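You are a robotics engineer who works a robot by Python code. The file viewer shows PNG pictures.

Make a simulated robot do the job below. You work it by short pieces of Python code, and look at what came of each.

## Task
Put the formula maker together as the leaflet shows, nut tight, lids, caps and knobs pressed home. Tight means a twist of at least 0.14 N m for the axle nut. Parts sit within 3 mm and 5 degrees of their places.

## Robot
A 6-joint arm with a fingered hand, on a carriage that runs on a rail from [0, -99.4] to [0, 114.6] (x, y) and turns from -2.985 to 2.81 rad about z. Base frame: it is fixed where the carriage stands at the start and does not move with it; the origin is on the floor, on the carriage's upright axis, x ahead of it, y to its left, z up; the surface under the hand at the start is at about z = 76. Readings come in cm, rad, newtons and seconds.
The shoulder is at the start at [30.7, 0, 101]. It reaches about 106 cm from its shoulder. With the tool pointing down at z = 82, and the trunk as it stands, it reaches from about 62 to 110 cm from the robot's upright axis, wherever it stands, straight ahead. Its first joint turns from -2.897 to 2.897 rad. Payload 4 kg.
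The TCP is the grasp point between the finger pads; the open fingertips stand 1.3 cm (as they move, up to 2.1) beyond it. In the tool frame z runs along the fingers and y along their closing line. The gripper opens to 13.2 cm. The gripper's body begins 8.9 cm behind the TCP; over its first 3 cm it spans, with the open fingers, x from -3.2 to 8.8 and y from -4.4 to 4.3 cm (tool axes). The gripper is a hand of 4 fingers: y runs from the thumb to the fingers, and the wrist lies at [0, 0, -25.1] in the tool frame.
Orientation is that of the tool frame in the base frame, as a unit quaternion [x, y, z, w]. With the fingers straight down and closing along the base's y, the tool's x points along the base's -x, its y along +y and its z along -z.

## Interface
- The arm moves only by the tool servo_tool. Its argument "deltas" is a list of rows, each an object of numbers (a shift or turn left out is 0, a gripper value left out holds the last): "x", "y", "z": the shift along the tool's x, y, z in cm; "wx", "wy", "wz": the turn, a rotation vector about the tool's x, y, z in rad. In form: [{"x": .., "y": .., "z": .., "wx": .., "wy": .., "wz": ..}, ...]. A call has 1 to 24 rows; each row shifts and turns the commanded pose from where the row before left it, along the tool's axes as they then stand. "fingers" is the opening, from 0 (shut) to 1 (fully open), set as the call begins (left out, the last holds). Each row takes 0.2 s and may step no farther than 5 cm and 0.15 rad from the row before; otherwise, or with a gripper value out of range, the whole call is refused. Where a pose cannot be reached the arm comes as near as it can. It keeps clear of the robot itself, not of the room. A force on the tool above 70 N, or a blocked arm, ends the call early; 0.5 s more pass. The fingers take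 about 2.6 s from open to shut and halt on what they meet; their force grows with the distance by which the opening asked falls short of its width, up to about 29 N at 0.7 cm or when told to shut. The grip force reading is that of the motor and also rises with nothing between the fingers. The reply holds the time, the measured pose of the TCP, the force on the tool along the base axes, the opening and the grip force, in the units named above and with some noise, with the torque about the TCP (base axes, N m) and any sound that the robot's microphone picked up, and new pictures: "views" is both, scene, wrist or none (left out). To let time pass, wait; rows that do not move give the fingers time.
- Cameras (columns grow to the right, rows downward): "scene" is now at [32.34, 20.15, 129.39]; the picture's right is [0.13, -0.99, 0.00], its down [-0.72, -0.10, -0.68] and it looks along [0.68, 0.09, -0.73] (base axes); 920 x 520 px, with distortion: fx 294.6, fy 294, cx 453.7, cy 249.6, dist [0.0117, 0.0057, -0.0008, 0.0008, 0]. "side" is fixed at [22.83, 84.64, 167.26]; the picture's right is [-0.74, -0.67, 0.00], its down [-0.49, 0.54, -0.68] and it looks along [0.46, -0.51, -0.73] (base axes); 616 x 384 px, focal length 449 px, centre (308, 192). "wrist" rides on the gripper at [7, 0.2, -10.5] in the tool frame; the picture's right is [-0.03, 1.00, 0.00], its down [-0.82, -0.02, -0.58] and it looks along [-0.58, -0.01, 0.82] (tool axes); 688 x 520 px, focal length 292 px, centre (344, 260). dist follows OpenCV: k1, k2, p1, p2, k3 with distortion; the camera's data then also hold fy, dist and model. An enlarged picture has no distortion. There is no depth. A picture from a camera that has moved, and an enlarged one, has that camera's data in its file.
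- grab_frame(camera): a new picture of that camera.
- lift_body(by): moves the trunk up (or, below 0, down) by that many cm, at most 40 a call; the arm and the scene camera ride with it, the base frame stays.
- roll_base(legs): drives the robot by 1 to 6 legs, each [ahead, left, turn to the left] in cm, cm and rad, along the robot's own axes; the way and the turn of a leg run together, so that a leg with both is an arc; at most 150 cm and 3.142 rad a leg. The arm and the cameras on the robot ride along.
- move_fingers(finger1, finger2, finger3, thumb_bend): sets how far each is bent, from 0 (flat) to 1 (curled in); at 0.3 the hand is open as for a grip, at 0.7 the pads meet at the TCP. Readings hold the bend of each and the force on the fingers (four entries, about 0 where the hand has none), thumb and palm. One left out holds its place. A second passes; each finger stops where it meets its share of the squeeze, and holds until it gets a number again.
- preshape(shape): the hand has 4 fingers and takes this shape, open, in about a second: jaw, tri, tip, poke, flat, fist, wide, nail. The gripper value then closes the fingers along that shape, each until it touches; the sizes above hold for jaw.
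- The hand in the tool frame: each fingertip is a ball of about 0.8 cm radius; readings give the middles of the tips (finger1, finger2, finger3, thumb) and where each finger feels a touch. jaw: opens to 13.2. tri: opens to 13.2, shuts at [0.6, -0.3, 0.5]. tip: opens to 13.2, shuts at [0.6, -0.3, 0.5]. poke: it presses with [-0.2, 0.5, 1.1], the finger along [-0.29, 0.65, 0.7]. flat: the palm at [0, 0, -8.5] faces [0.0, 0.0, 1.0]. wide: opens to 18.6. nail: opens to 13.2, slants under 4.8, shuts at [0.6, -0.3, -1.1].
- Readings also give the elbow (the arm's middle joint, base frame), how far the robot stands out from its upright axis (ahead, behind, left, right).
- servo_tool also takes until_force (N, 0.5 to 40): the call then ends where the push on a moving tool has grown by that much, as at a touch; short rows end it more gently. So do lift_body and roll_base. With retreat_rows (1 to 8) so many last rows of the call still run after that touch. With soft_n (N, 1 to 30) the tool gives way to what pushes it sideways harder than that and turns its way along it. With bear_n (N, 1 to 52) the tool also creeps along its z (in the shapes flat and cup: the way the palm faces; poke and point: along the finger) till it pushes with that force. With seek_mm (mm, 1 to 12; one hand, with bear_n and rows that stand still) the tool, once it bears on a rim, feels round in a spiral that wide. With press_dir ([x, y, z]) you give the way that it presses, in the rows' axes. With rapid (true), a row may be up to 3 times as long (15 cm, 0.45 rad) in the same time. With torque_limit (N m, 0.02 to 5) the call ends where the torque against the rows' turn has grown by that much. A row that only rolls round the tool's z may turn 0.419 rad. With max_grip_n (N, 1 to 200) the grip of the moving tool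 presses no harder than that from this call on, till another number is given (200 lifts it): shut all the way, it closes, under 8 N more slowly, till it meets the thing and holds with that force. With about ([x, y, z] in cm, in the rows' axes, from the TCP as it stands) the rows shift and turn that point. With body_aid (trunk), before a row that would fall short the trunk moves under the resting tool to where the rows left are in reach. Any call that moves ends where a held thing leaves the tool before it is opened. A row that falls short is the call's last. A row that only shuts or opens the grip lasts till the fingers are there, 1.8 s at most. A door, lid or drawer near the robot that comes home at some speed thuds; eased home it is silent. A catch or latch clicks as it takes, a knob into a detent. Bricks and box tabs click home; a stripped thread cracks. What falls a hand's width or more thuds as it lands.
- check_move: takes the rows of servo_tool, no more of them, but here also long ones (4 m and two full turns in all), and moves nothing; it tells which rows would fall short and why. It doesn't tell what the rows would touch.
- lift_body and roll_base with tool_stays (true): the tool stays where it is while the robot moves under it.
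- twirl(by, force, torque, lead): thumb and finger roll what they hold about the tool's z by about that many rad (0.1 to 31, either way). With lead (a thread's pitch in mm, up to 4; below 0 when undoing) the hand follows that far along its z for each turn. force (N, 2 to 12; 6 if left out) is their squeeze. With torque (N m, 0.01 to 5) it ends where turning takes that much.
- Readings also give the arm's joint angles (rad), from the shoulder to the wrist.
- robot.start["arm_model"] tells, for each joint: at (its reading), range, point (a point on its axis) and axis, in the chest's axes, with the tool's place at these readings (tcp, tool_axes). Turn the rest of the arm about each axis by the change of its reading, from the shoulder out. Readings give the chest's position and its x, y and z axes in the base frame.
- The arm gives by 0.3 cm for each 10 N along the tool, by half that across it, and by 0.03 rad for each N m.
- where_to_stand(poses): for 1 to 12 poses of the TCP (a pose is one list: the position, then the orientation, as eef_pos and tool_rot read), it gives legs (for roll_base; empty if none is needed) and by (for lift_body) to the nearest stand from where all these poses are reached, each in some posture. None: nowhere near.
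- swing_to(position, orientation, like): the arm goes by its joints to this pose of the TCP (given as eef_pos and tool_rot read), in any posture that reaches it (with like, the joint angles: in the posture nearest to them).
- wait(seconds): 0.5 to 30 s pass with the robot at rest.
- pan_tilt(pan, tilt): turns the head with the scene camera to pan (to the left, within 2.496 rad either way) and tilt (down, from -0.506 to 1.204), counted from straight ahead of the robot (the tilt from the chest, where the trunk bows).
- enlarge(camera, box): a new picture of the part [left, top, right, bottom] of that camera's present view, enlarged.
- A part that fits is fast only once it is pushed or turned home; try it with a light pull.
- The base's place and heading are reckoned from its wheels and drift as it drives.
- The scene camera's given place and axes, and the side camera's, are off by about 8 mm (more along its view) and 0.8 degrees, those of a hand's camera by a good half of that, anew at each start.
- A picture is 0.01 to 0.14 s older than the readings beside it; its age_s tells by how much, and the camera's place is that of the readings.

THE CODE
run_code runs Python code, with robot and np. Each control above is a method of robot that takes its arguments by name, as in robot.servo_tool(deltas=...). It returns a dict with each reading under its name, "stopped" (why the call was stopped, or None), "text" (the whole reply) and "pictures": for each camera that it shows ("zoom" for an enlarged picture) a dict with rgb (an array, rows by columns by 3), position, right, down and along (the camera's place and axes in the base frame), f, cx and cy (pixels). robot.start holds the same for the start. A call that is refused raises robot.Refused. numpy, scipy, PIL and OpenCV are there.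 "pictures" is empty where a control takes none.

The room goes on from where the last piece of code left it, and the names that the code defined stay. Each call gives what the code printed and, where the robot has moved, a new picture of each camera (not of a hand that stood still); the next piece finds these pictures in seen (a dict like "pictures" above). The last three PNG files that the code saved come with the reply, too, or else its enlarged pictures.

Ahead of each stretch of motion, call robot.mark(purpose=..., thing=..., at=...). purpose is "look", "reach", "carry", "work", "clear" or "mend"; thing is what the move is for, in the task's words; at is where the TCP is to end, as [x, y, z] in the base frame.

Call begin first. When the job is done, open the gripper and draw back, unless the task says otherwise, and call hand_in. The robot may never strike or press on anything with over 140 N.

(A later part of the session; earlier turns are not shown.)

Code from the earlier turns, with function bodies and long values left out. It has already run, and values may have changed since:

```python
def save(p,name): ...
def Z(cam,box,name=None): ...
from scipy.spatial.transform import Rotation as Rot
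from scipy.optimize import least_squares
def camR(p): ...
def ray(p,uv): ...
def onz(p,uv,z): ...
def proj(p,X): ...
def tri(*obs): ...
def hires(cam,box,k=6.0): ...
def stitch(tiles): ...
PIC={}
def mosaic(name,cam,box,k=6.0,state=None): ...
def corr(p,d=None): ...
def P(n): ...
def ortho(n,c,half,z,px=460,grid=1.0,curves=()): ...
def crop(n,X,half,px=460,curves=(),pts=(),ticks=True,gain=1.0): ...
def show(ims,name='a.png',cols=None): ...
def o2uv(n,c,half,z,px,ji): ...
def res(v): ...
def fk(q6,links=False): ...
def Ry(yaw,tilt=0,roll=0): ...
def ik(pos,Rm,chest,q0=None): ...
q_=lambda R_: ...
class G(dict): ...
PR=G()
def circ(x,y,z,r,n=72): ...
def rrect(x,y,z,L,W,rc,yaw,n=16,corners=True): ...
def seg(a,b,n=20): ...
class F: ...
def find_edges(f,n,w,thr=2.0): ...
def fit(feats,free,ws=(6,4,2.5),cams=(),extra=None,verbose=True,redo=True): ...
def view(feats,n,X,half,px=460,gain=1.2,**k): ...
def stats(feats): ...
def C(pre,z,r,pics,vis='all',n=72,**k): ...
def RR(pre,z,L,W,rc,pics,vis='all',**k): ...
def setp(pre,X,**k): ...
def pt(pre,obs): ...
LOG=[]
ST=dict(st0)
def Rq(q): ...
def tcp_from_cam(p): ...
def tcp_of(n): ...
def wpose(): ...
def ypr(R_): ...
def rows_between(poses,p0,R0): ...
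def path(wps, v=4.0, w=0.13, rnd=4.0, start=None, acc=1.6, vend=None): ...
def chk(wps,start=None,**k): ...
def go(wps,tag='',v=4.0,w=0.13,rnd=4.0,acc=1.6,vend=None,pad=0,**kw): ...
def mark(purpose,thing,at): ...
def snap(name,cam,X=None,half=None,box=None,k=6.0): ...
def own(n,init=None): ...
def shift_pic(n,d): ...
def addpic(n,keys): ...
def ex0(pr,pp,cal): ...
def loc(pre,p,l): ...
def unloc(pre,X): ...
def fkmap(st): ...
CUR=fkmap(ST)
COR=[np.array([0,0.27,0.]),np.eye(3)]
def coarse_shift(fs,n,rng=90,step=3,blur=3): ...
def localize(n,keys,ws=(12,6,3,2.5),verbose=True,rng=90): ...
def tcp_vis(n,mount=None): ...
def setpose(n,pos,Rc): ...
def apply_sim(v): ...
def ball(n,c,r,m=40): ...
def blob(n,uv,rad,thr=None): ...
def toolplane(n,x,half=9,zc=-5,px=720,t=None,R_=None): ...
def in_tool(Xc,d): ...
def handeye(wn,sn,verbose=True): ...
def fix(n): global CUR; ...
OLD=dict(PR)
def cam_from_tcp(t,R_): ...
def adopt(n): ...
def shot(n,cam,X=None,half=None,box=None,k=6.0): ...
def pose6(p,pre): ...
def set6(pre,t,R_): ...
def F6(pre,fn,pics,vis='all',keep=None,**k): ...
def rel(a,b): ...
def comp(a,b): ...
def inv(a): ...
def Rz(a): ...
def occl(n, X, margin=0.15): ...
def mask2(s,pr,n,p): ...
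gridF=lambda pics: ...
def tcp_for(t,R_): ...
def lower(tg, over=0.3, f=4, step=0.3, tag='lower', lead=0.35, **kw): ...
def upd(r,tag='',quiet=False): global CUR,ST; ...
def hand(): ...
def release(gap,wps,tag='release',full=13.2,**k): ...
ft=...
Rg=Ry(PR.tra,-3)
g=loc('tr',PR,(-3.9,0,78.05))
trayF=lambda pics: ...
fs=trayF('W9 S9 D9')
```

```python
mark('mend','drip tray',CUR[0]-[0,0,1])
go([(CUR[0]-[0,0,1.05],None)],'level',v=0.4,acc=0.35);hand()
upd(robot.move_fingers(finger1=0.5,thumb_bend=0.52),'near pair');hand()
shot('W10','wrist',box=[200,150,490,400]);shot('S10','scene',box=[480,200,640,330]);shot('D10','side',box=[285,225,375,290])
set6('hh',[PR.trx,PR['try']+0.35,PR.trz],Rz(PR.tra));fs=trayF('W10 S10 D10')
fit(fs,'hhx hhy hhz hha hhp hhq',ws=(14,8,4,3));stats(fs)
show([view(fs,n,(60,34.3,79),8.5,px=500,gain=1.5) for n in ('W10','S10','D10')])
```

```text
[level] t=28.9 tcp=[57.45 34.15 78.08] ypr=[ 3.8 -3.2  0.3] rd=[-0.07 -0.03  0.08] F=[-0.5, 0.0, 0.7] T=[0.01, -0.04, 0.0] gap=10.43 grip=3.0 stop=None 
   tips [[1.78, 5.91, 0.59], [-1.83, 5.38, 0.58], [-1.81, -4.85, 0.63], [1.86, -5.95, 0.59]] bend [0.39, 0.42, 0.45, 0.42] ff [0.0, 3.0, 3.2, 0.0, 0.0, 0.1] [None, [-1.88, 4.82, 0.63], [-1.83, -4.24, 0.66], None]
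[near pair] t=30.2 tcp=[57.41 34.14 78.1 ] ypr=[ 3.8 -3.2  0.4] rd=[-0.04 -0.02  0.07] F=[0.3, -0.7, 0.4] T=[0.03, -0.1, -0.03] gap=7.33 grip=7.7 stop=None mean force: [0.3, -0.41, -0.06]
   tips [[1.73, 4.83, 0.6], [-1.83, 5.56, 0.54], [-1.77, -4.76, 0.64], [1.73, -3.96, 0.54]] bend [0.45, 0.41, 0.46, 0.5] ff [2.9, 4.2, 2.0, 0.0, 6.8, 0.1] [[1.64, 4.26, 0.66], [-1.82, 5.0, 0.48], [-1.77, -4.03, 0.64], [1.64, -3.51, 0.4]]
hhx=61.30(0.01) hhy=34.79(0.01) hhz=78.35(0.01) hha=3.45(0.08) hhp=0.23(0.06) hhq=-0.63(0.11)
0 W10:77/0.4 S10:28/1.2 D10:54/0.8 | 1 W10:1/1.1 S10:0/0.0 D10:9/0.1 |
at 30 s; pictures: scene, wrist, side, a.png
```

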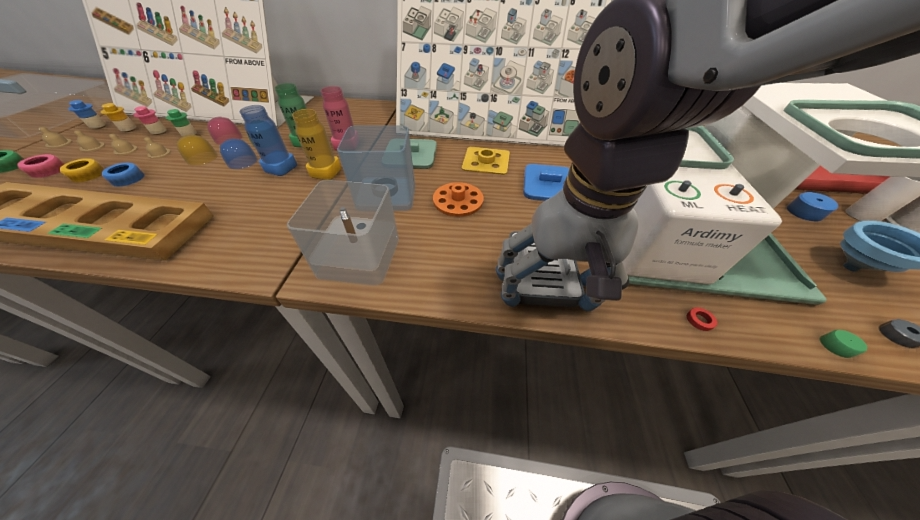

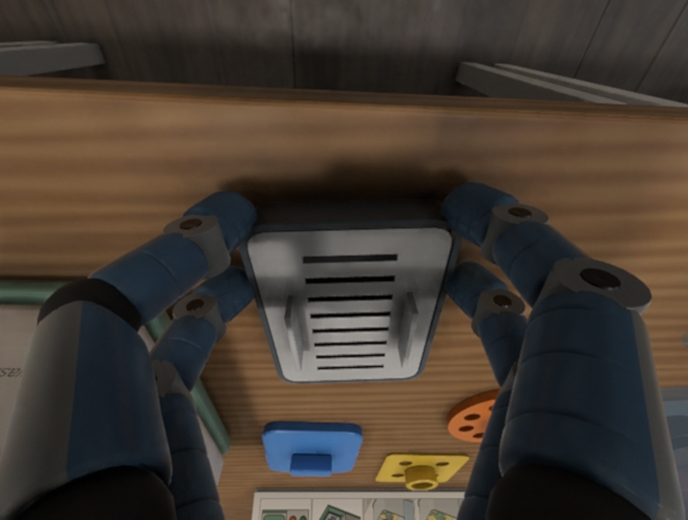

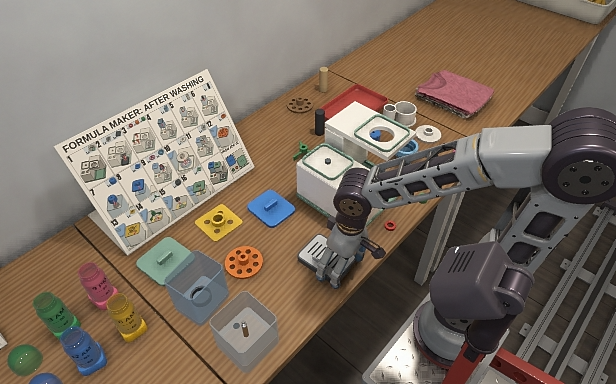

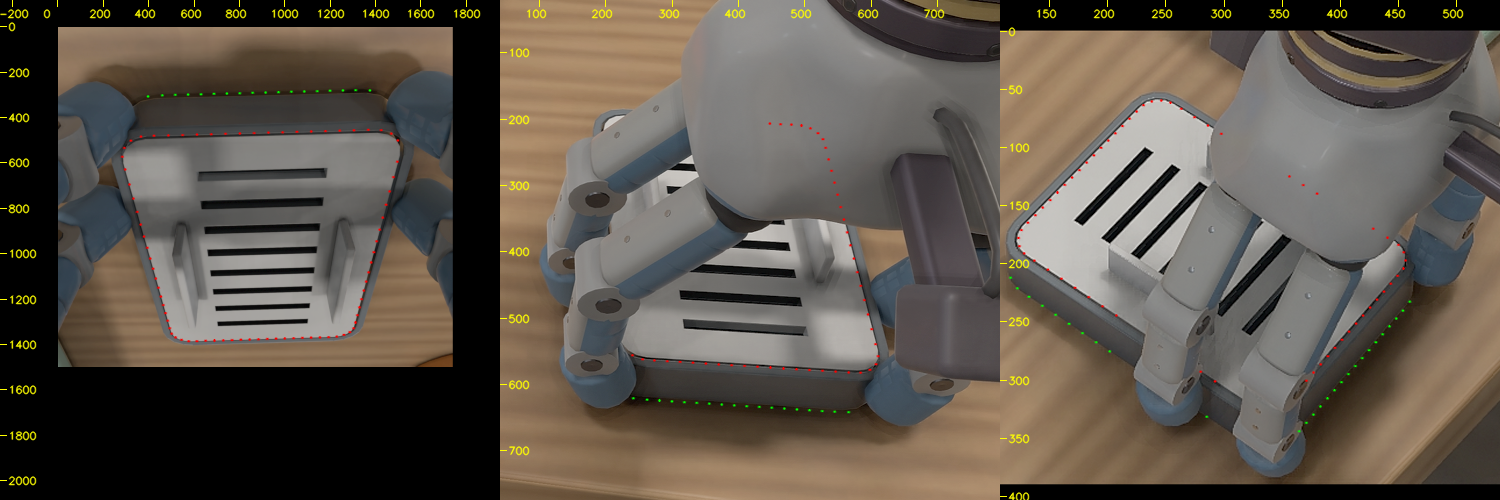

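```python
HOLD=rel(CUR,pose6(PR,'hh'));print(HOLD[0])
mark('carry','drip tray',CUR[0]+[-1,0,2])
go([(CUR[0]+[-0.3,0,1.6],None)],'lift',v=0.6,acc=0.4);hand()
shot('W11','wrist',box=[200,150,490,400]);shot('S11','scene',box=[480,200,640,330]);shot('D11','side',box=[285,225,375,290])
set6('hh',*comp(CUR,HOLD));fs=trayF('W11 S11 D11')
fit(fs,'hhx hhy hhz hha hhp hhq',ws=(20,10,4,3));stats(fs)
HOLD=rel(CUR,pose6(PR,'hh'));print(HOLD[0])
show([view(fs,n,(60,34.3,79),8.5,px=400,gain=1.5) for n in ('W11','S11','D11')])
I3=Rz(-0.35)
wp=[tcp_for([53.2,33.0,83.5],Rz(2)),tcp_for([52.9,19,84.0],I3),tcp_for([53.2,6.96,82.5],I3),tcp_for([58.0,6.96,81.3],I3)]
for w in wp: print(w[0],ypr(w[1]))
chk(wp,v=3.0,rnd=2.5)
```

```text
[-3.93   0.398 -0.025]
[lift] t=31.5 tcp=[57.13 34.07 79.67] ypr=[ 3.7 -3.1  0.3] rd=[ 0.02 -0.09  0.09] F=[1.0, 0.7, -0.6] T=[-0.03, 0.01, 0.03] gap=6.94 grip=9.7 stop=None 
   tips [[1.78, 5.08, 0.51], [-1.77, 5.87, 0.46], [-1.84, -4.27, 0.6], [1.86, -3.3, 0.53]] bend [0.44, 0.39, 0.49, 0.54] ff [4.3, 5.9, 2.1, 0.0, 7.5, 0.1] [[1.52, 4.84, 0.41], [-1.77, 5.38, 0.53], [-1.93, -3.73, 0.62], [1.8, -2.94, 0.32]]
hhx=61.41(0.02) hhy=34.86(0.01) hhz=79.00(0.02) hha=5.36(0.19) hhp=3.79(0.17) hhq=5.01(0.28)
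0 W11:18/0.7 S11:20/1.3 D11:41/1.2 | 1 W11:17/0.3 S11:7/1.2 D11:19/1.2 | 
[-4.276  0.504  0.904]
[48.849 32.496 83.91 ] [ 0.978 -7.048 -4.634]
[48.532 18.675 84.41 ] [-1.372 -7.048 -4.634]
[48.832  6.635 82.91 ] [-1.372 -7.048 -4.634]
[53.632  6.635 81.71 ] [-1.372 -7.048 -4.634]
rows 15 min joint margin 0.03 at 6 q_end [ 0.664 -0.324  2.432  0.011  0.887 -2.212]
every row is in reach
fingertips at the last pose, as now bent (base frame): [[52.0, 11.6, 80.8], [55.6, 12.3, 81.1], [55.2, 2.2, 81.9], [51.7, 3.3, 81.5]]
at 32 s; pictures: scene, wrist, side, a.png
```

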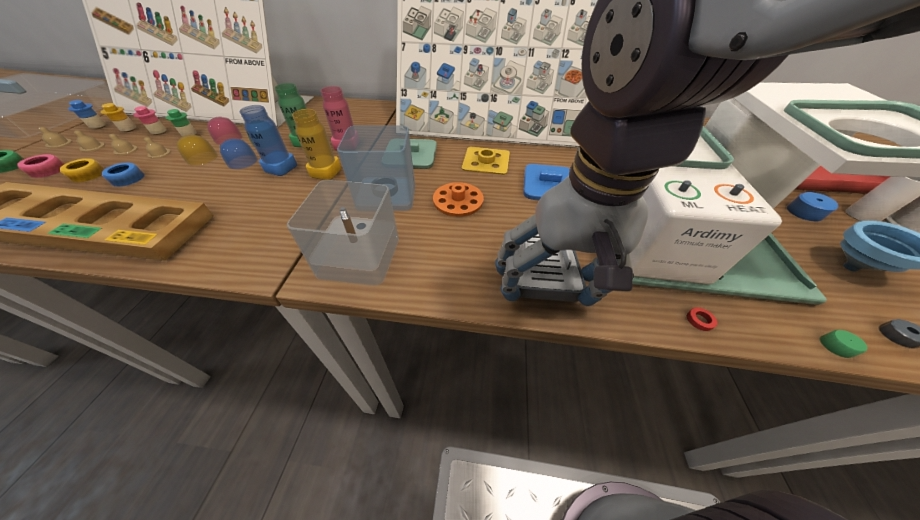

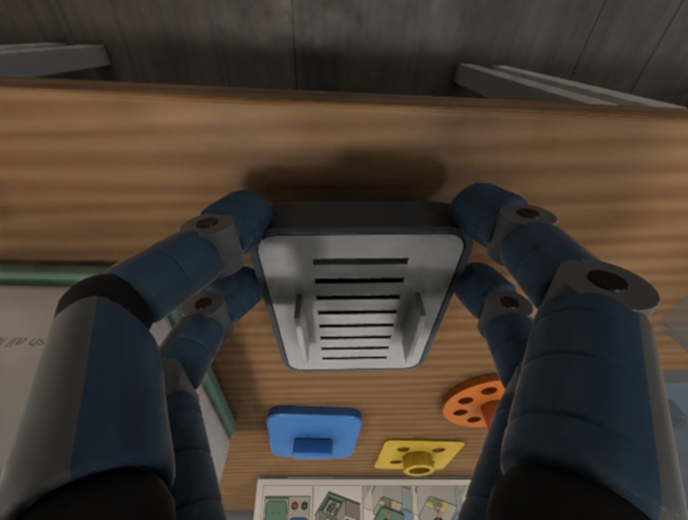

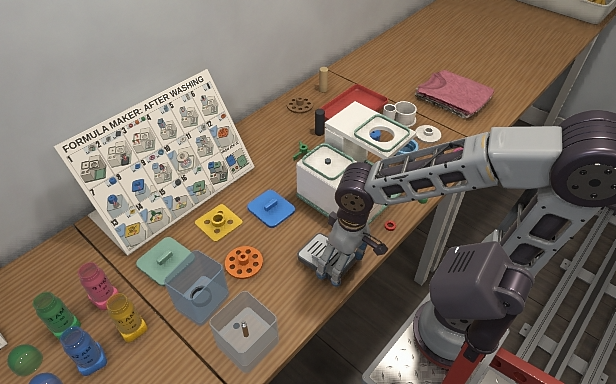

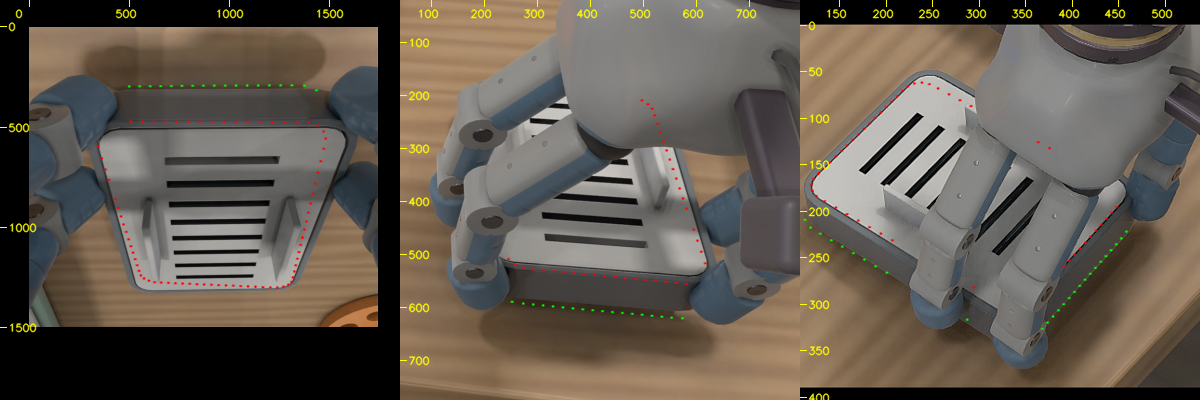

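```python
PR.update(sp=1.18,sw=0.42,sL=3.85)
def slots(p):
    X=[];T=[];N=[]
    for i in range(8):
        x=(i-3.5)*p.sp
        for sg in (1,-1):
            for y in np.linspace(-1.5,1.5,5): X.append([x+sg*p.sw/2,y,0]);T.append([0,1,0]);N.append([sg,0,0])
            X.append([x,sg*p.sL/2,0]);T.append([1,0,0]);N.append([0,sg,0])
    return np.array(X,float),np.array(T,float),np.array(N,float)
set6('h2',[OLD['grx'],OLD['gry'],OLD['grz']],Rz(OLD['gra']))
f=F6('h2',slots,'W2 S2 S1 D0',pol=(1,1,1));fit([f],'sp sw sL',ws=(8,4,3));stats([f])
trayF=lambda pics:[F6('hh',lambda p:rrect(0,0,0,p.grL,p.grW,p.grrc,0),pics,pol=(-1,-1,-1)),F6('hh',slots,pics,pol=(1,1,1))]
def pnp6(pre,obs,free='x y z a p q'):
    ks=[pre+k for k in free.split()]
    def res(v):
        pr=G(PR);pr.update(zip(ks,v));t,R_=pose6(pr,pre);return np.concatenate([proj(P(n),t+R_@np.array(L,float))-uv for n,L,uv in obs])
    s=least_squares(res,[PR[k] for k in ks]);PR.update(zip(ks,map(float,s.x)));print('pnp',s.x,np.abs(s.fun).max())
x0=-3.5*PR.sp;x7=3.5*PR.sp;h=PR.sL/2
pnp6('hh',[('W11',(x0,-h,0),(680,665)),('W11',(x0,h,0),(1247,660)),('W11',(x7,-h,0),(730,1245)),('W11',(x7,h,0),(1118,1250)),('S11',(x0,h,0),(315,472)),('S11',(x0,-h,0),(507,490))])
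fs=trayF('W11 S11 D11');fit(fs,'hhx hhy hhz hha hhp hhq',ws=(8,4,3));stats(fs)
HOLD=rel(CUR,pose6(PR,'hh'));print(HOLD[0])
t,R_=pose6(PR,'hh');print('rear bottom',t+R_@[6,0,-1.76],'front bottom',t+R_@[-6,0,-1.76])
print('touch in tray',[np.round(R_.T@(CUR[0]+CUR[1]@np.array(a)-t),2) for a in ST['touch']])
show([view(fs,n,(60,34.3,79),8.5,px=500,gain=1.5) for n in ('W11','S11','D11')])
```

```text
sp=1.20(0.00) sw=0.39(0.00) sL=4.00(0.01)
0 W2:96/0.3 S2:96/0.2 S1:96/0.1 D0:96/0.0 | 
pnp [61.156 35.083 79.574  1.956  5.291  0.157] 4.590536225450592
hhx=61.15(0.01) hhy=35.09(0.00) hhz=79.62(0.01) hha=2.17(0.05) hhp=5.85(0.04) hhq=-0.59(0.08)
0 W11:79/0.3 S11:32/0.1 D11:51/0.2 | 1 W11:96/0.5 S11:36/0.2 D11:42/0.2 | 
[-4.063  0.752  0.275]
rear bottom [66.934 35.291 77.256] front bottom [55.005 34.838 78.478]
touch in tray [array([-5.61,  3.95, -0.95]), array([-2.35,  4.57, -0.55]), array([-1.93, -4.53, -0.73]), array([-5.68, -3.84, -1.01])]
at 32 s; pictures: a.png
```

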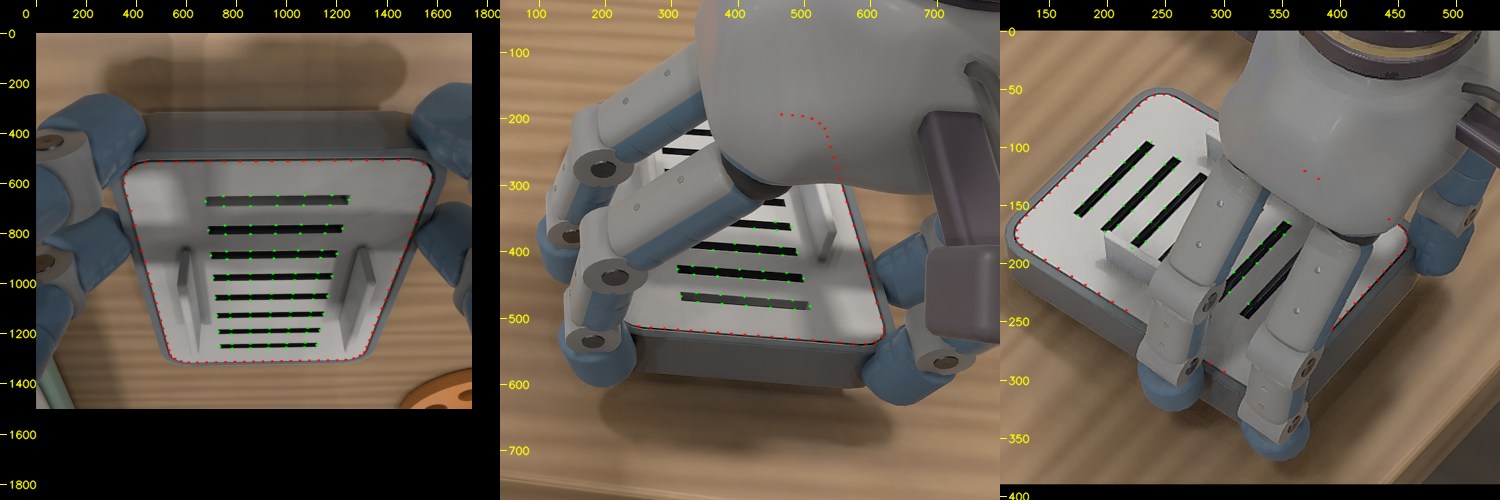

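```python
upd(robot.wait(seconds=1.5),'wait');hand()
shot('W12','wrist',box=[200,150,490,400]);shot('S12','scene',box=[480,200,640,330])
fs=trayF('W12 S12');fit(fs,'hhx hhy hhz hha hhp hhq',ws=(16,8,4,3));stats(fs)
HOLD=rel(CUR,pose6(PR,'hh'));print(HOLD[0])
show([view(fs,n,(60,34.3,79),8.5,px=450,gain=1.5) for n in ('W12','S12')])
```

```text
[wait] t=33.0 tcp=[57.13 34.07 79.68] ypr=[ 3.7 -3.1  0.3] rd=[ 0.02 -0.09  0.1 ] F=[0.0, 0.6, -0.9] T=[0.01, 0.04, -0.01] gap=6.94 grip=9.9 stop=None mean force: [0.26, -0.01, -0.78]
   tips [[1.78, 5.08, 0.51], [-1.77, 5.87, 0.46], [-1.84, -4.27, 0.6], [1.86, -3.3, 0.53]] bend [0.44, 0.39, 0.49, 0.54] ff [4.3, 5.8, 2.2, 0.0, 7.5, 0.0] [[1.51, 4.76, 0.45], [-1.82, 5.24, 0.51], [-1.88, -3.71, 0.68], [1.78, -2.92, 0.27]]
hhx=61.14(0.01) hhy=35.09(0.00) hhz=79.63(0.01) hha=2.16(0.05) hhp=5.87(0.04) hhq=-0.58(0.07)
0 W12:79/0.1 S12:32/0.2 | 1 W12:95/0.5 S12:36/0.3 | 
[-4.058  0.749  0.269]
at 33 s; pictures: scene, wrist, side, a.png
```

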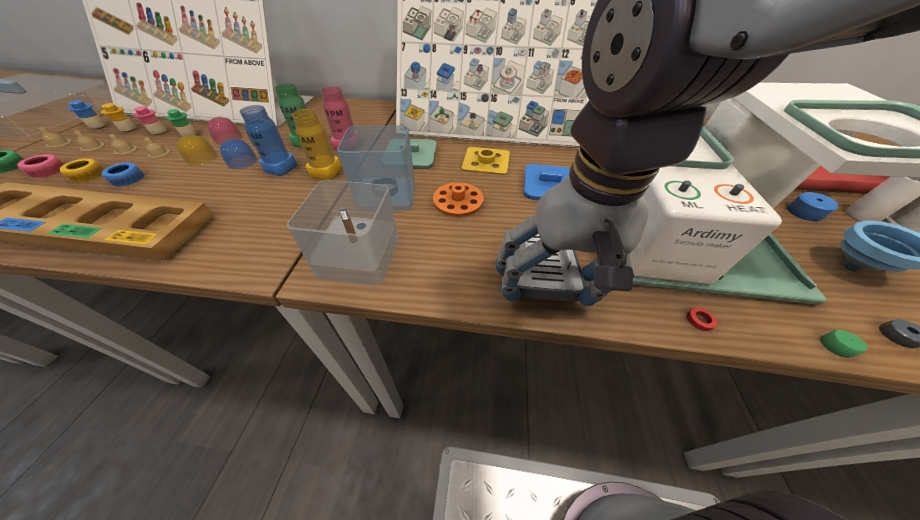

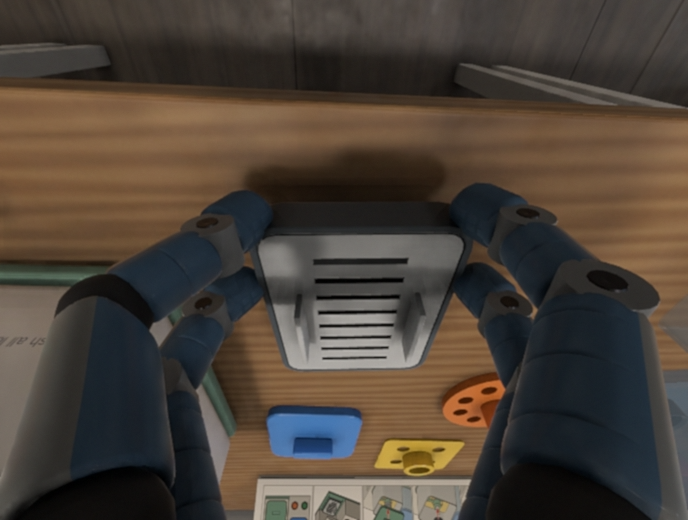

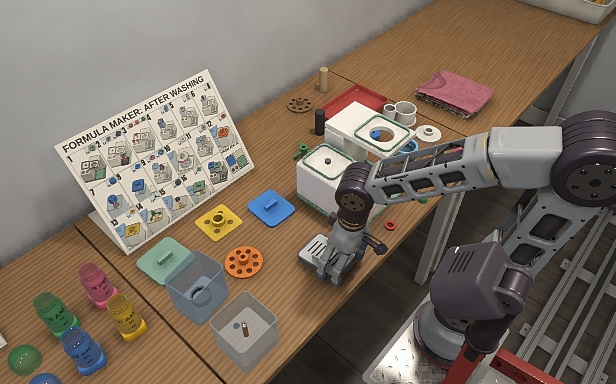

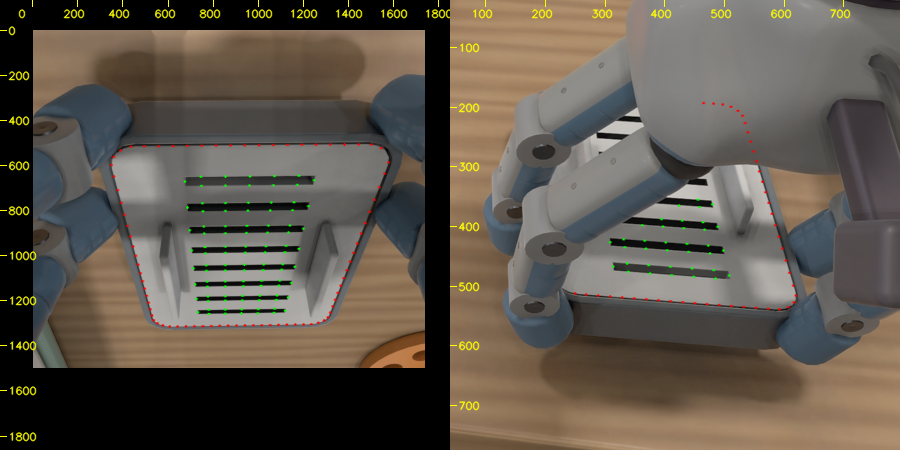

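```python
def Rp(a,p=0,q=0): return Rot.from_euler('ZYX',[a,p,q],degrees=True).as_matrix()
RT=Rp(-0.35,3)
wp=[tcp_for([53.4,33.5,84.5],Rp(1.5,4)),tcp_for([52.9,20,86.0],RT),tcp_for([53.1,6.96,83.0],RT),tcp_for([58.0,6.96,81.3],RT),tcp_for([61.2,6.96,81.0],RT)]
print(wp[-1][0],ypr(wp[-1][1]))
poses=path(wp,v=2.6,rnd=2.5,acc=0.9);q=None;mm=[]
for p,R_ in poses: q,e,m=ik(p,R_,np.array(ST['chest position']),q);mm.append(m)
txt=robot.check_move(deltas=rows_between(poses,*CUR))['text'];print(len(poses),min(mm),txt[:200])
if 'every row is in reach' in txt:
    mark('carry','drip tray',wp[-1][0]-[0,0,1])
    go(wp,'carry',v=2.6,rnd=2.5,acc=0.9);hand()
    shot('W13','wrist',box=[60,100,620,440]);shot('S13','scene',box=[660,190,900,370])
    set6('hh',*comp(CUR,HOLD));fs=trayF('W13 S13')
    show([view(fs,n,(61,7,79),10,px=700,gain=1.5) for n in ('W13','S13')])
```

```text
[57.153  6.127 80.831] [ 1.136 -6.03   0.81 ]
20 0.06541333901032731 every row is in reach
fingertips at the last pose, as now bent (base frame): [[55.2, 11.2, 80.4], [58.8, 12.0, 80.8], [59.0, 1.8, 80.6], [55.4, 2.8, 80.3]]
[carry] t=37.4 tcp=[57.08  6.25 80.86] ypr=[ 1.2 -5.8  0.7] rd=[-0.02 -0.11  0.07] F=[-0.7, 0.4, 0.3] T=[0.01, 0.02, 0.0] gap=6.92 grip=9.6 stop=None 
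   tips [[1.78, 5.08, 0.51], [-1.77, 5.87, 0.46], [-1.84, -4.27, 0.6], [1.86, -3.3, 0.53]] bend [0.44, 0.39, 0.49, 0.54] ff [3.8, 5.9, 2.1, 0.0, 7.4, 0.0] [[1.48, 4.8, 0.42], [-1.71, 5.22, 0.52], [-1.84, -3.68, 0.61], [1.75, -2.86, 0.29]]
at 37 s; pictures: scene, wrist, side, a.png
```

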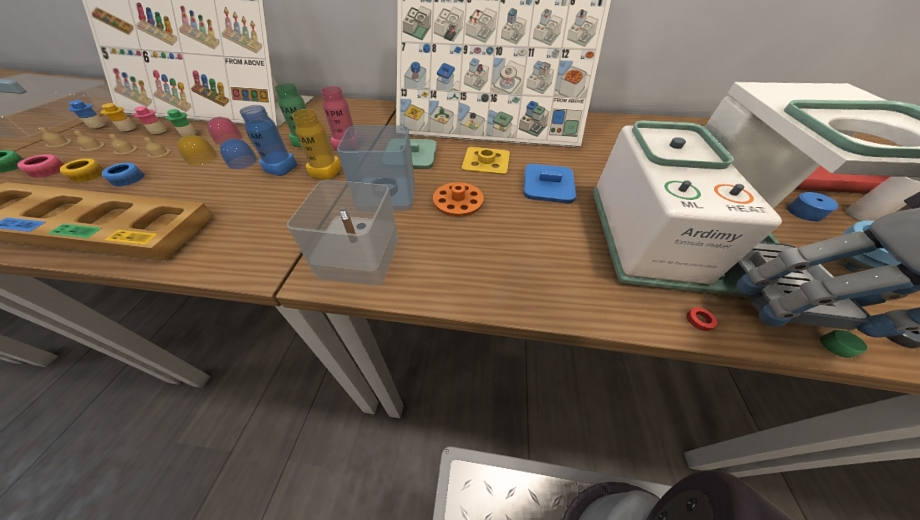

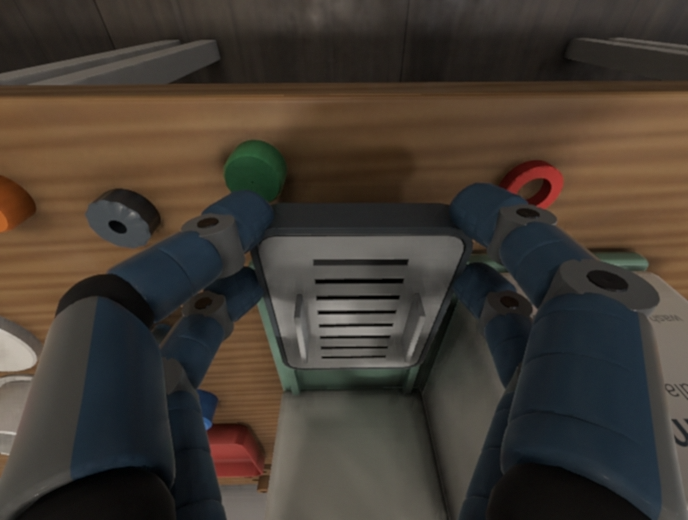

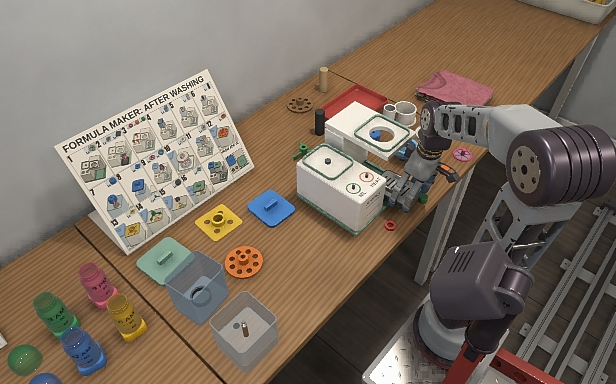

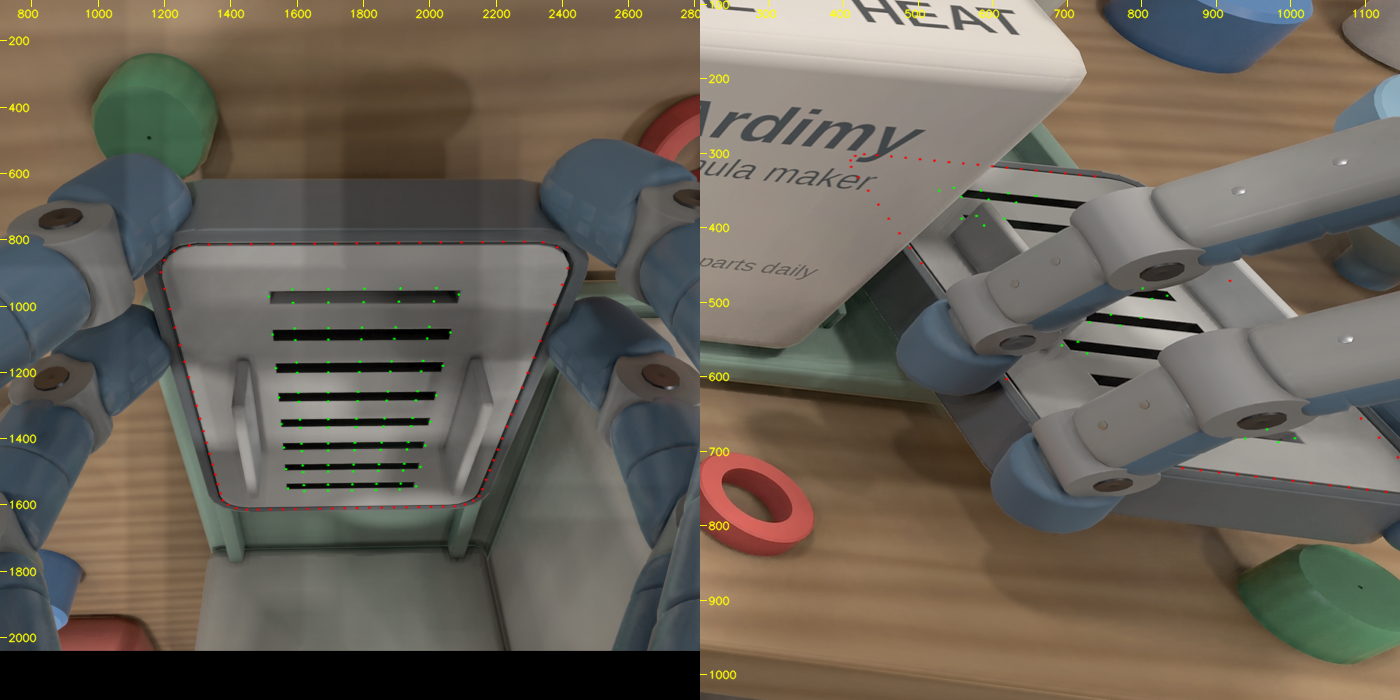

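```python
PIC['S13']['occ']=False
fs=trayF('W13 S13');fn=addpic('W13',[('nut',(0,)),('ring',(0,1))])
fit(fs+fn,'hhx hhy hhz hha hhp hhq',ws=(12,6,3),cams=('W13',),extra=lambda pr,pp,cal:(proj(pp['W13'],[PR.gkx,PR.gky,PR.gkz])-[1153,493])*0.5);stats(fs+fn);fix('W13')
HOLD=rel(CUR,pose6(PR,'hh'));print(HOLD[0])
def mpt(x,y,z): return np.array([x,6.96+y-0.0055*(x-68),z])
cs=[seg(mpt(63.7,s*4.625,z),mpt(74.85,s*4.625,z),40)[0] for s in (1,-1) for z in (78.0,78.65)]+[seg(mpt(74.85,-6,78),mpt(74.85,6,78),40)[0]]
show([crop('W13',(73,7,78),6.5,px=760,gain=1.6,curves=cs),crop('W0',(70,7,78),8,px=760,gain=1.6,curves=cs)])
```

```text
hhx=61.16(0.01) hhy=6.95(0.01) hhz=80.99(0.01) hha=-0.86(0.06) hhp=3.81(0.06) hhq=-0.18(0.07)
W13 [-0.114  0.001 -0.017 -0.001 -0.     0.001] [0.02  0.016 0.005 0.001 0.001 0.   ]
0 W13:80/0.1 S13:41/0.4 | 1 W13:96/0.5 S13:44/0.2 | 2 W13:36/0.4 | 3 W13:24/3.1 | 4 W13:39/0.6 | 
fix W13 tcp [57.075  6.137 80.875] [ 1.101 -5.817  0.672] cor [0.082 0.01  0.012] [ 0.373  1.175 -1.527]
[-4.092  0.731  0.309]
at 37 s; pictures: a.png
```

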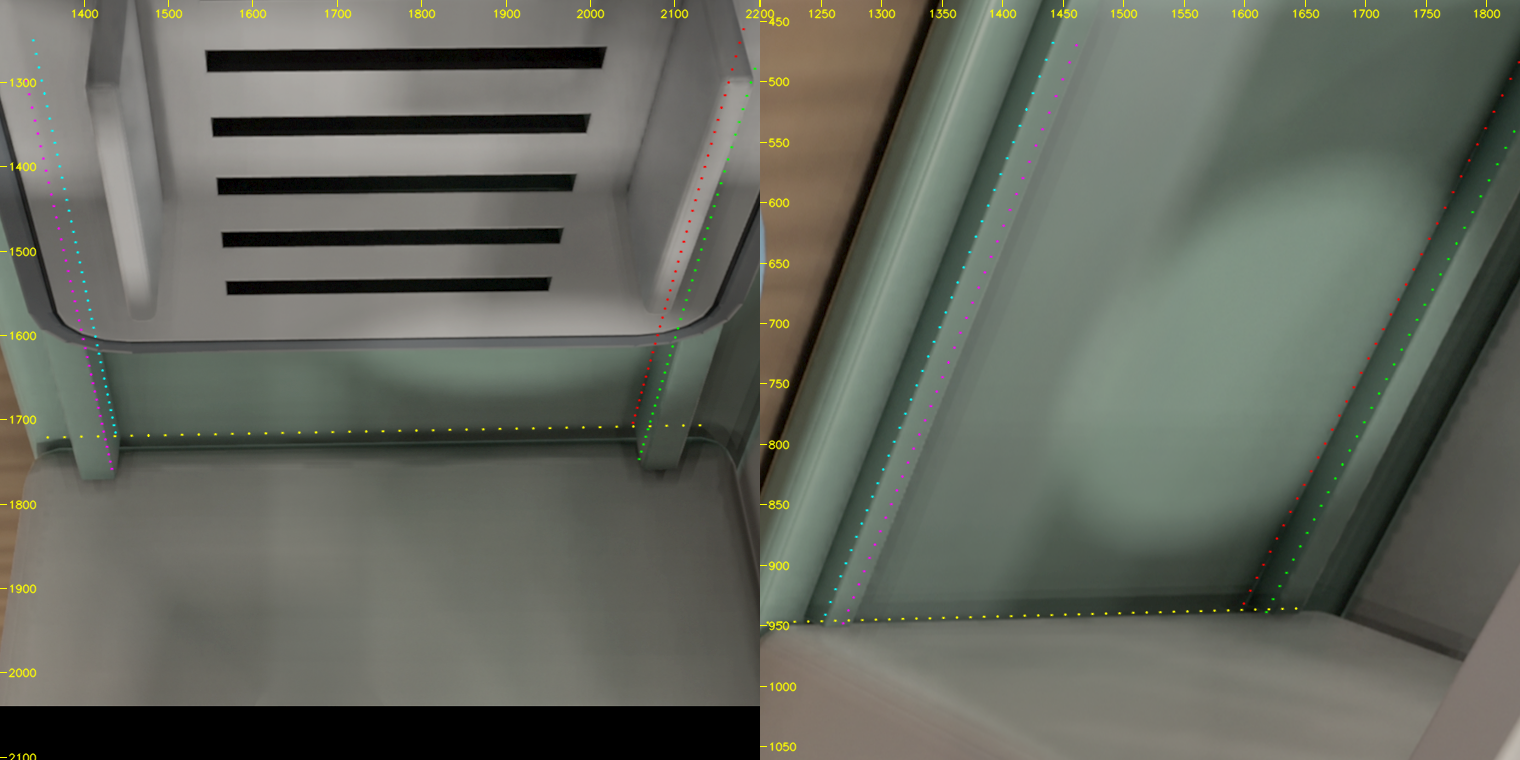

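```python
tg=tcp_for([61.45,7.02,80.16],Rp(-0.33,3.6));print(tg[0],ypr(tg[1]))
mark('carry','drip tray',tg[0]-[0,0,0.3])
lower(tg,over=0.33,f=3,step=0.2);hand()
shot('W14','wrist',box=[170,130,520,420]);shot('S14','scene',box=[700,220,900,370]);PIC['S14']['occ']=False
set6('hh',*comp(CUR,HOLD));fs=trayF('W14 S14');fit(fs,'hhx hhy hhz hha hhp hhq',ws=(16,8,4,3));stats(fs)
t,R_=pose6(PR,'hh');print('rear bottom',t+R_@[6,0,-1.76],'front bottom',t+R_@[-6,0,-1.76])
show([view(fs,n,(61,7,79),9,px=600,gain=1.5) for n in ('W14','S14')])
```

```text
[57.371  6.171 80.026] [ 1.6   -6.035  0.841]
[lower] t=38.9 tcp=[57.47  6.12 79.84] ypr=[ 1.7 -6.4  0.6] rd=[-0.08 -0.03 -0.04] F=[0.0, 0.5, -0.2] T=[0.02, -0.03, 0.03] gap=6.92 grip=9.2 stop=None 
   tips [[1.78, 5.08, 0.51], [-1.77, 5.87, 0.46], [-1.84, -4.27, 0.6], [1.86, -3.3, 0.53]] bend [0.44, 0.39, 0.49, 0.54] ff [3.8, 5.8, 2.1, 0.0, 7.5, 0.1] [[1.5, 4.78, 0.37], [-1.82, 5.33, 0.5], [-1.89, -3.7, 0.63], [1.67, -2.9, 0.25]]
hhx=61.55(0.01) hhy=6.98(0.00) hhz=80.07(0.01) hha=-0.33(0.05) hhp=2.20(0.04) hhq=-0.16(0.07)
0 W14:79/0.3 S14:35/0.4 | 1 W14:96/0.5 S14:42/0.2 | 
rear bottom [67.483  6.938 78.085] front bottom [55.492  7.006 78.546]
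at 39 s; pictures: scene, wrist, side, a.png
```

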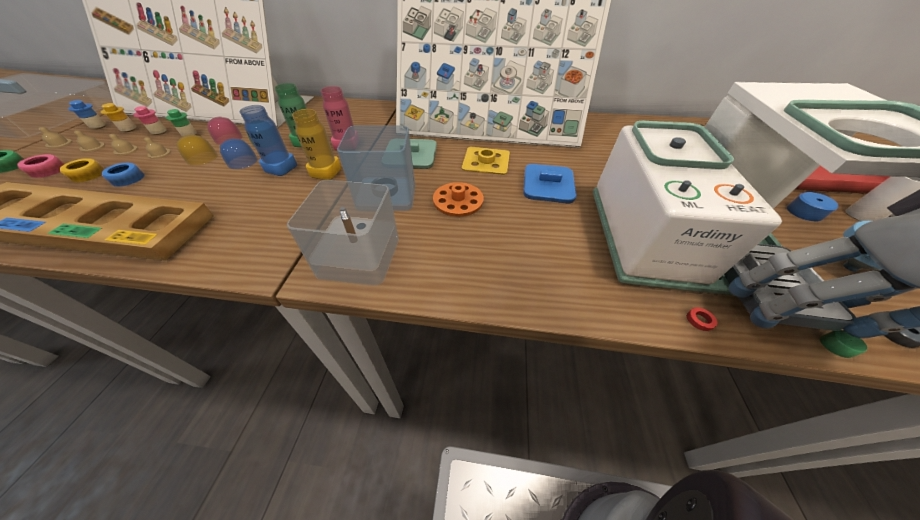

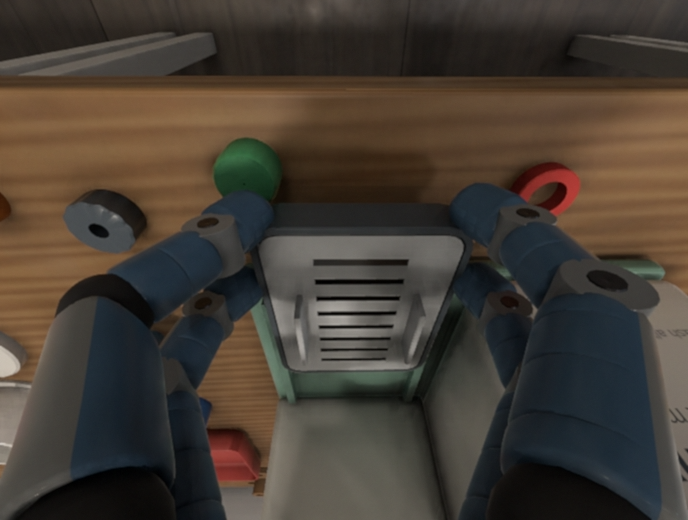

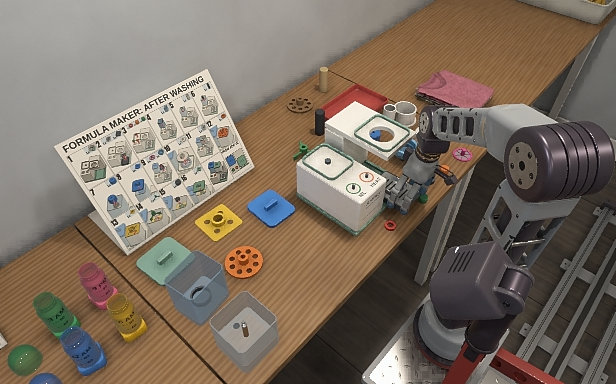

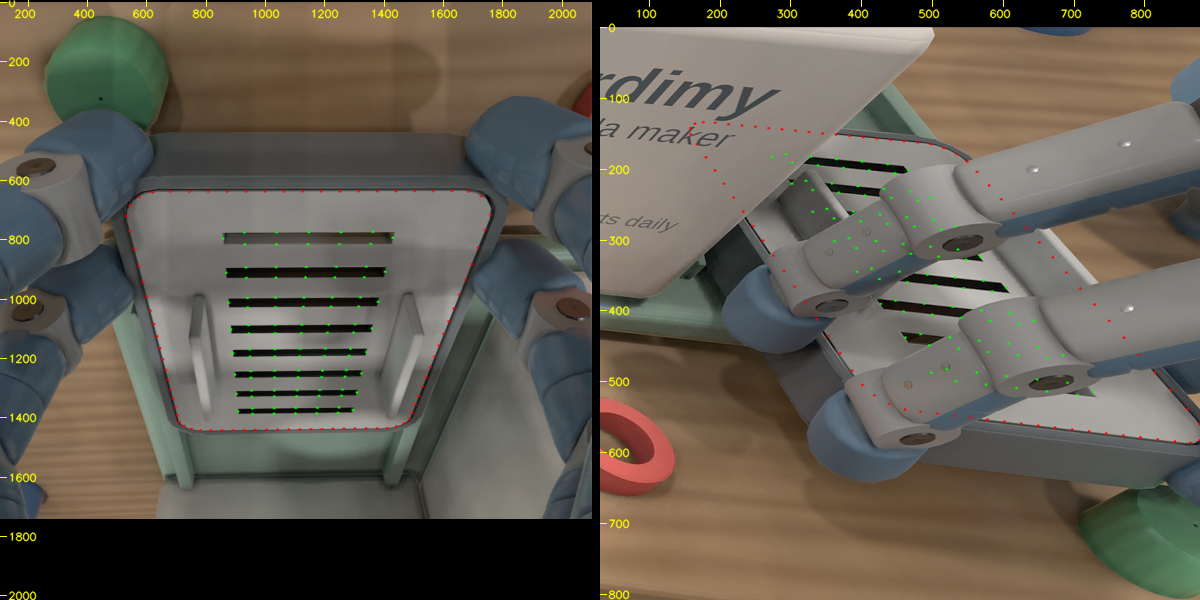

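```python
mark('carry','drip tray',CUR[0]-[0,0,0.25])
go([(CUR[0]-[0,0,0.25],None)],'set',v=0.2,acc=0.2)
mark('clear','drip tray',CUR[0]+[-1.2,0,2.8])
upd(robot.move_fingers(finger1=0.37,finger2=0.365,finger3=0.445,thumb_bend=0.445),'let go');hand()
go([(CUR[0]+[-0.2,0,2.0],None),(CUR[0]+[-1.6,0.2,3.0],None)],'up',v=1.5,acc=1.0,rnd=1)
shot('W15','wrist',box=[170,130,520,420]);shot('S15','scene',box=[700,220,900,370]);PIC['S15']['occ']=False
set6('hh',[61.55,6.98,79.8],Rz(-0.33));fs=trayF('W15 S15');fit(fs,'hhx hhy hhz hha hhp hhq',ws=(16,8,4,3));stats(fs)
show([view(fs,n,(61,7,79),9,px=500,gain=1.5) for n in ('W15','S15')])
```

```text
[set] t=39.6 tcp=[57.42  6.13 79.55] ypr=[ 1.6 -6.4  0.8] rd=[-0.09 -0.02 -0.01] F=[0.1, 0.1, -0.7] T=[0.02, -0.1, -0.02] gap=6.92 grip=10.3 stop=None 
[let go] t=40.8 tcp=[57.44  6.16 79.55] ypr=[ 1.6 -6.4  0.7] rd=[-0.09 -0.06  0.  ] F=[-0.4, -0.4, -0.1] T=[-0.01, 0.0, 0.02] gap=9.83 grip=0.0 stop=None mean force: [-0.15, -0.02, -0.18]
   tips [[1.78, 6.3, 0.53], [-1.86, 6.36, 0.48], [-1.81, -5.04, 0.47], [1.77, -5.06, 0.51]] bend [0.37, 0.36, 0.44, 0.42] ff [0.1, 0.0, 0.0, 0.1, 0.0, 0.0] 
[up] t=42.1 tcp=[55.91  6.26 82.64] ypr=[ 1.6 -6.6  0.5] rd=[-0.11  0.11 -0.01] F=[0.1, 0.1, -0.1] T=[0.0, 0.03, 0.0] gap=9.81 grip=0.0 stop=None 
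hhx=61.18(0.02) hhy=7.48(0.02) hhz=80.35(0.02) hha=0.01(0.16) hhp=1.05(0.09) hhq=-0.28(0.14)
0 W15:34/0.4 S15:37/0.6 | 1 W15:53/0.8 S15:42/0.6 |
at 42 s; pictures: scene, wrist, side, a.png
```

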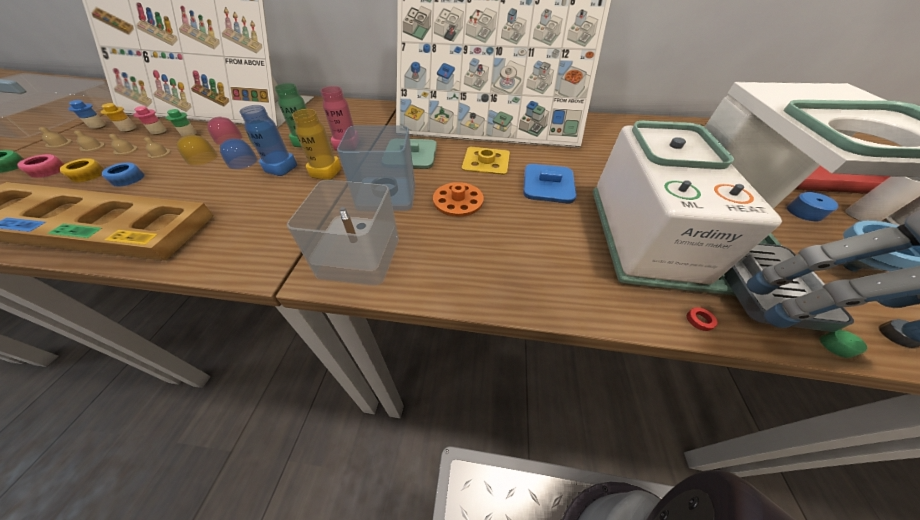

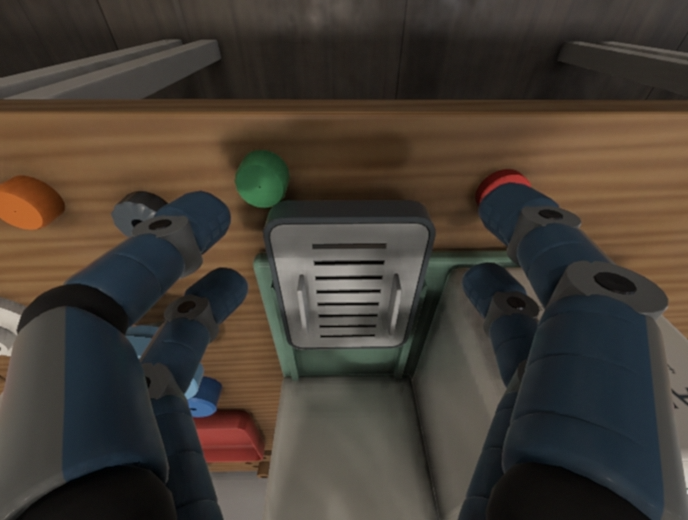

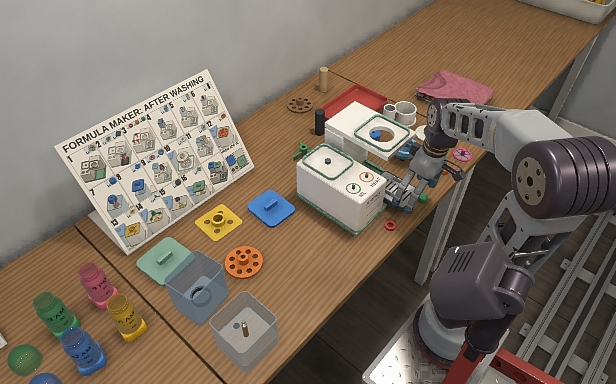

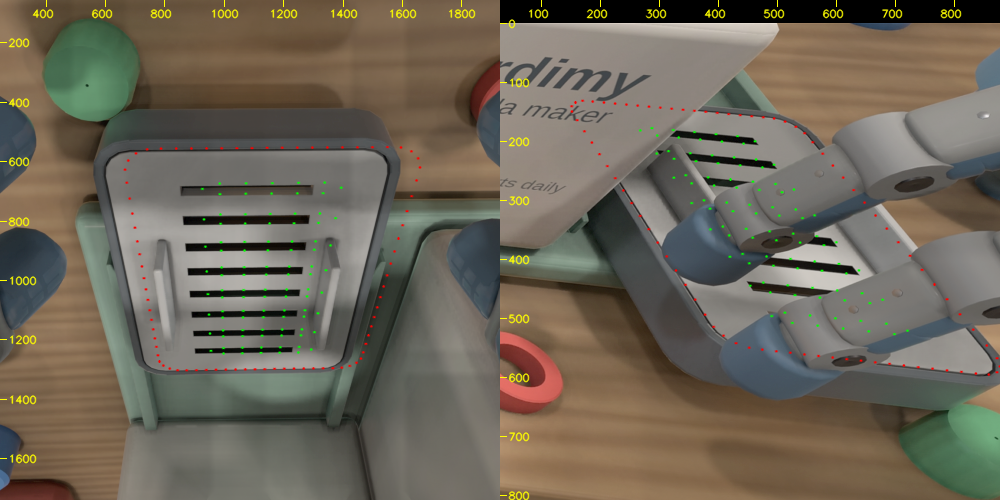

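```python
set6('hh',[61.55,6.98,79.8],Rz(-0.33));h=PR.sL/2;x0=-3.5*PR.sp;x7=-x0
pnp6('hh',[('W15',(x0,-h,0),(858,698)),('W15',(x0,h,0),(1297,692)),('W15',(x7,-h,0),(905,1238)),('W15',(x7,h,0),(1228,1233))],'x y a')
fs=trayF('W15');fit(fs,'hhx hhy hhz hha hhp hhq',ws=(10,6,4,3));stats(fs)
print(onz(P('W15'),(538,345),PR.gkz),PR.gkx,PR.gky)
show([view(fs,'W15',(61,7,79),9,px=700,gain=1.5)])
```

```text
pnp [61.783  6.813  0.173] 6.0741582564007786
hhx=61.66(0.01) hhy=6.79(0.00) hhz=79.94(0.01) hha=0.13(0.06) hhp=-0.20(0.06) hhq=-0.15(0.10)
0 W15:80/0.1 | 1 W15:96/0.5 | 
[54.994  2.073 78.034] 54.882073314232166 2.2080726483915516
at 42 s; pictures: a.png
```

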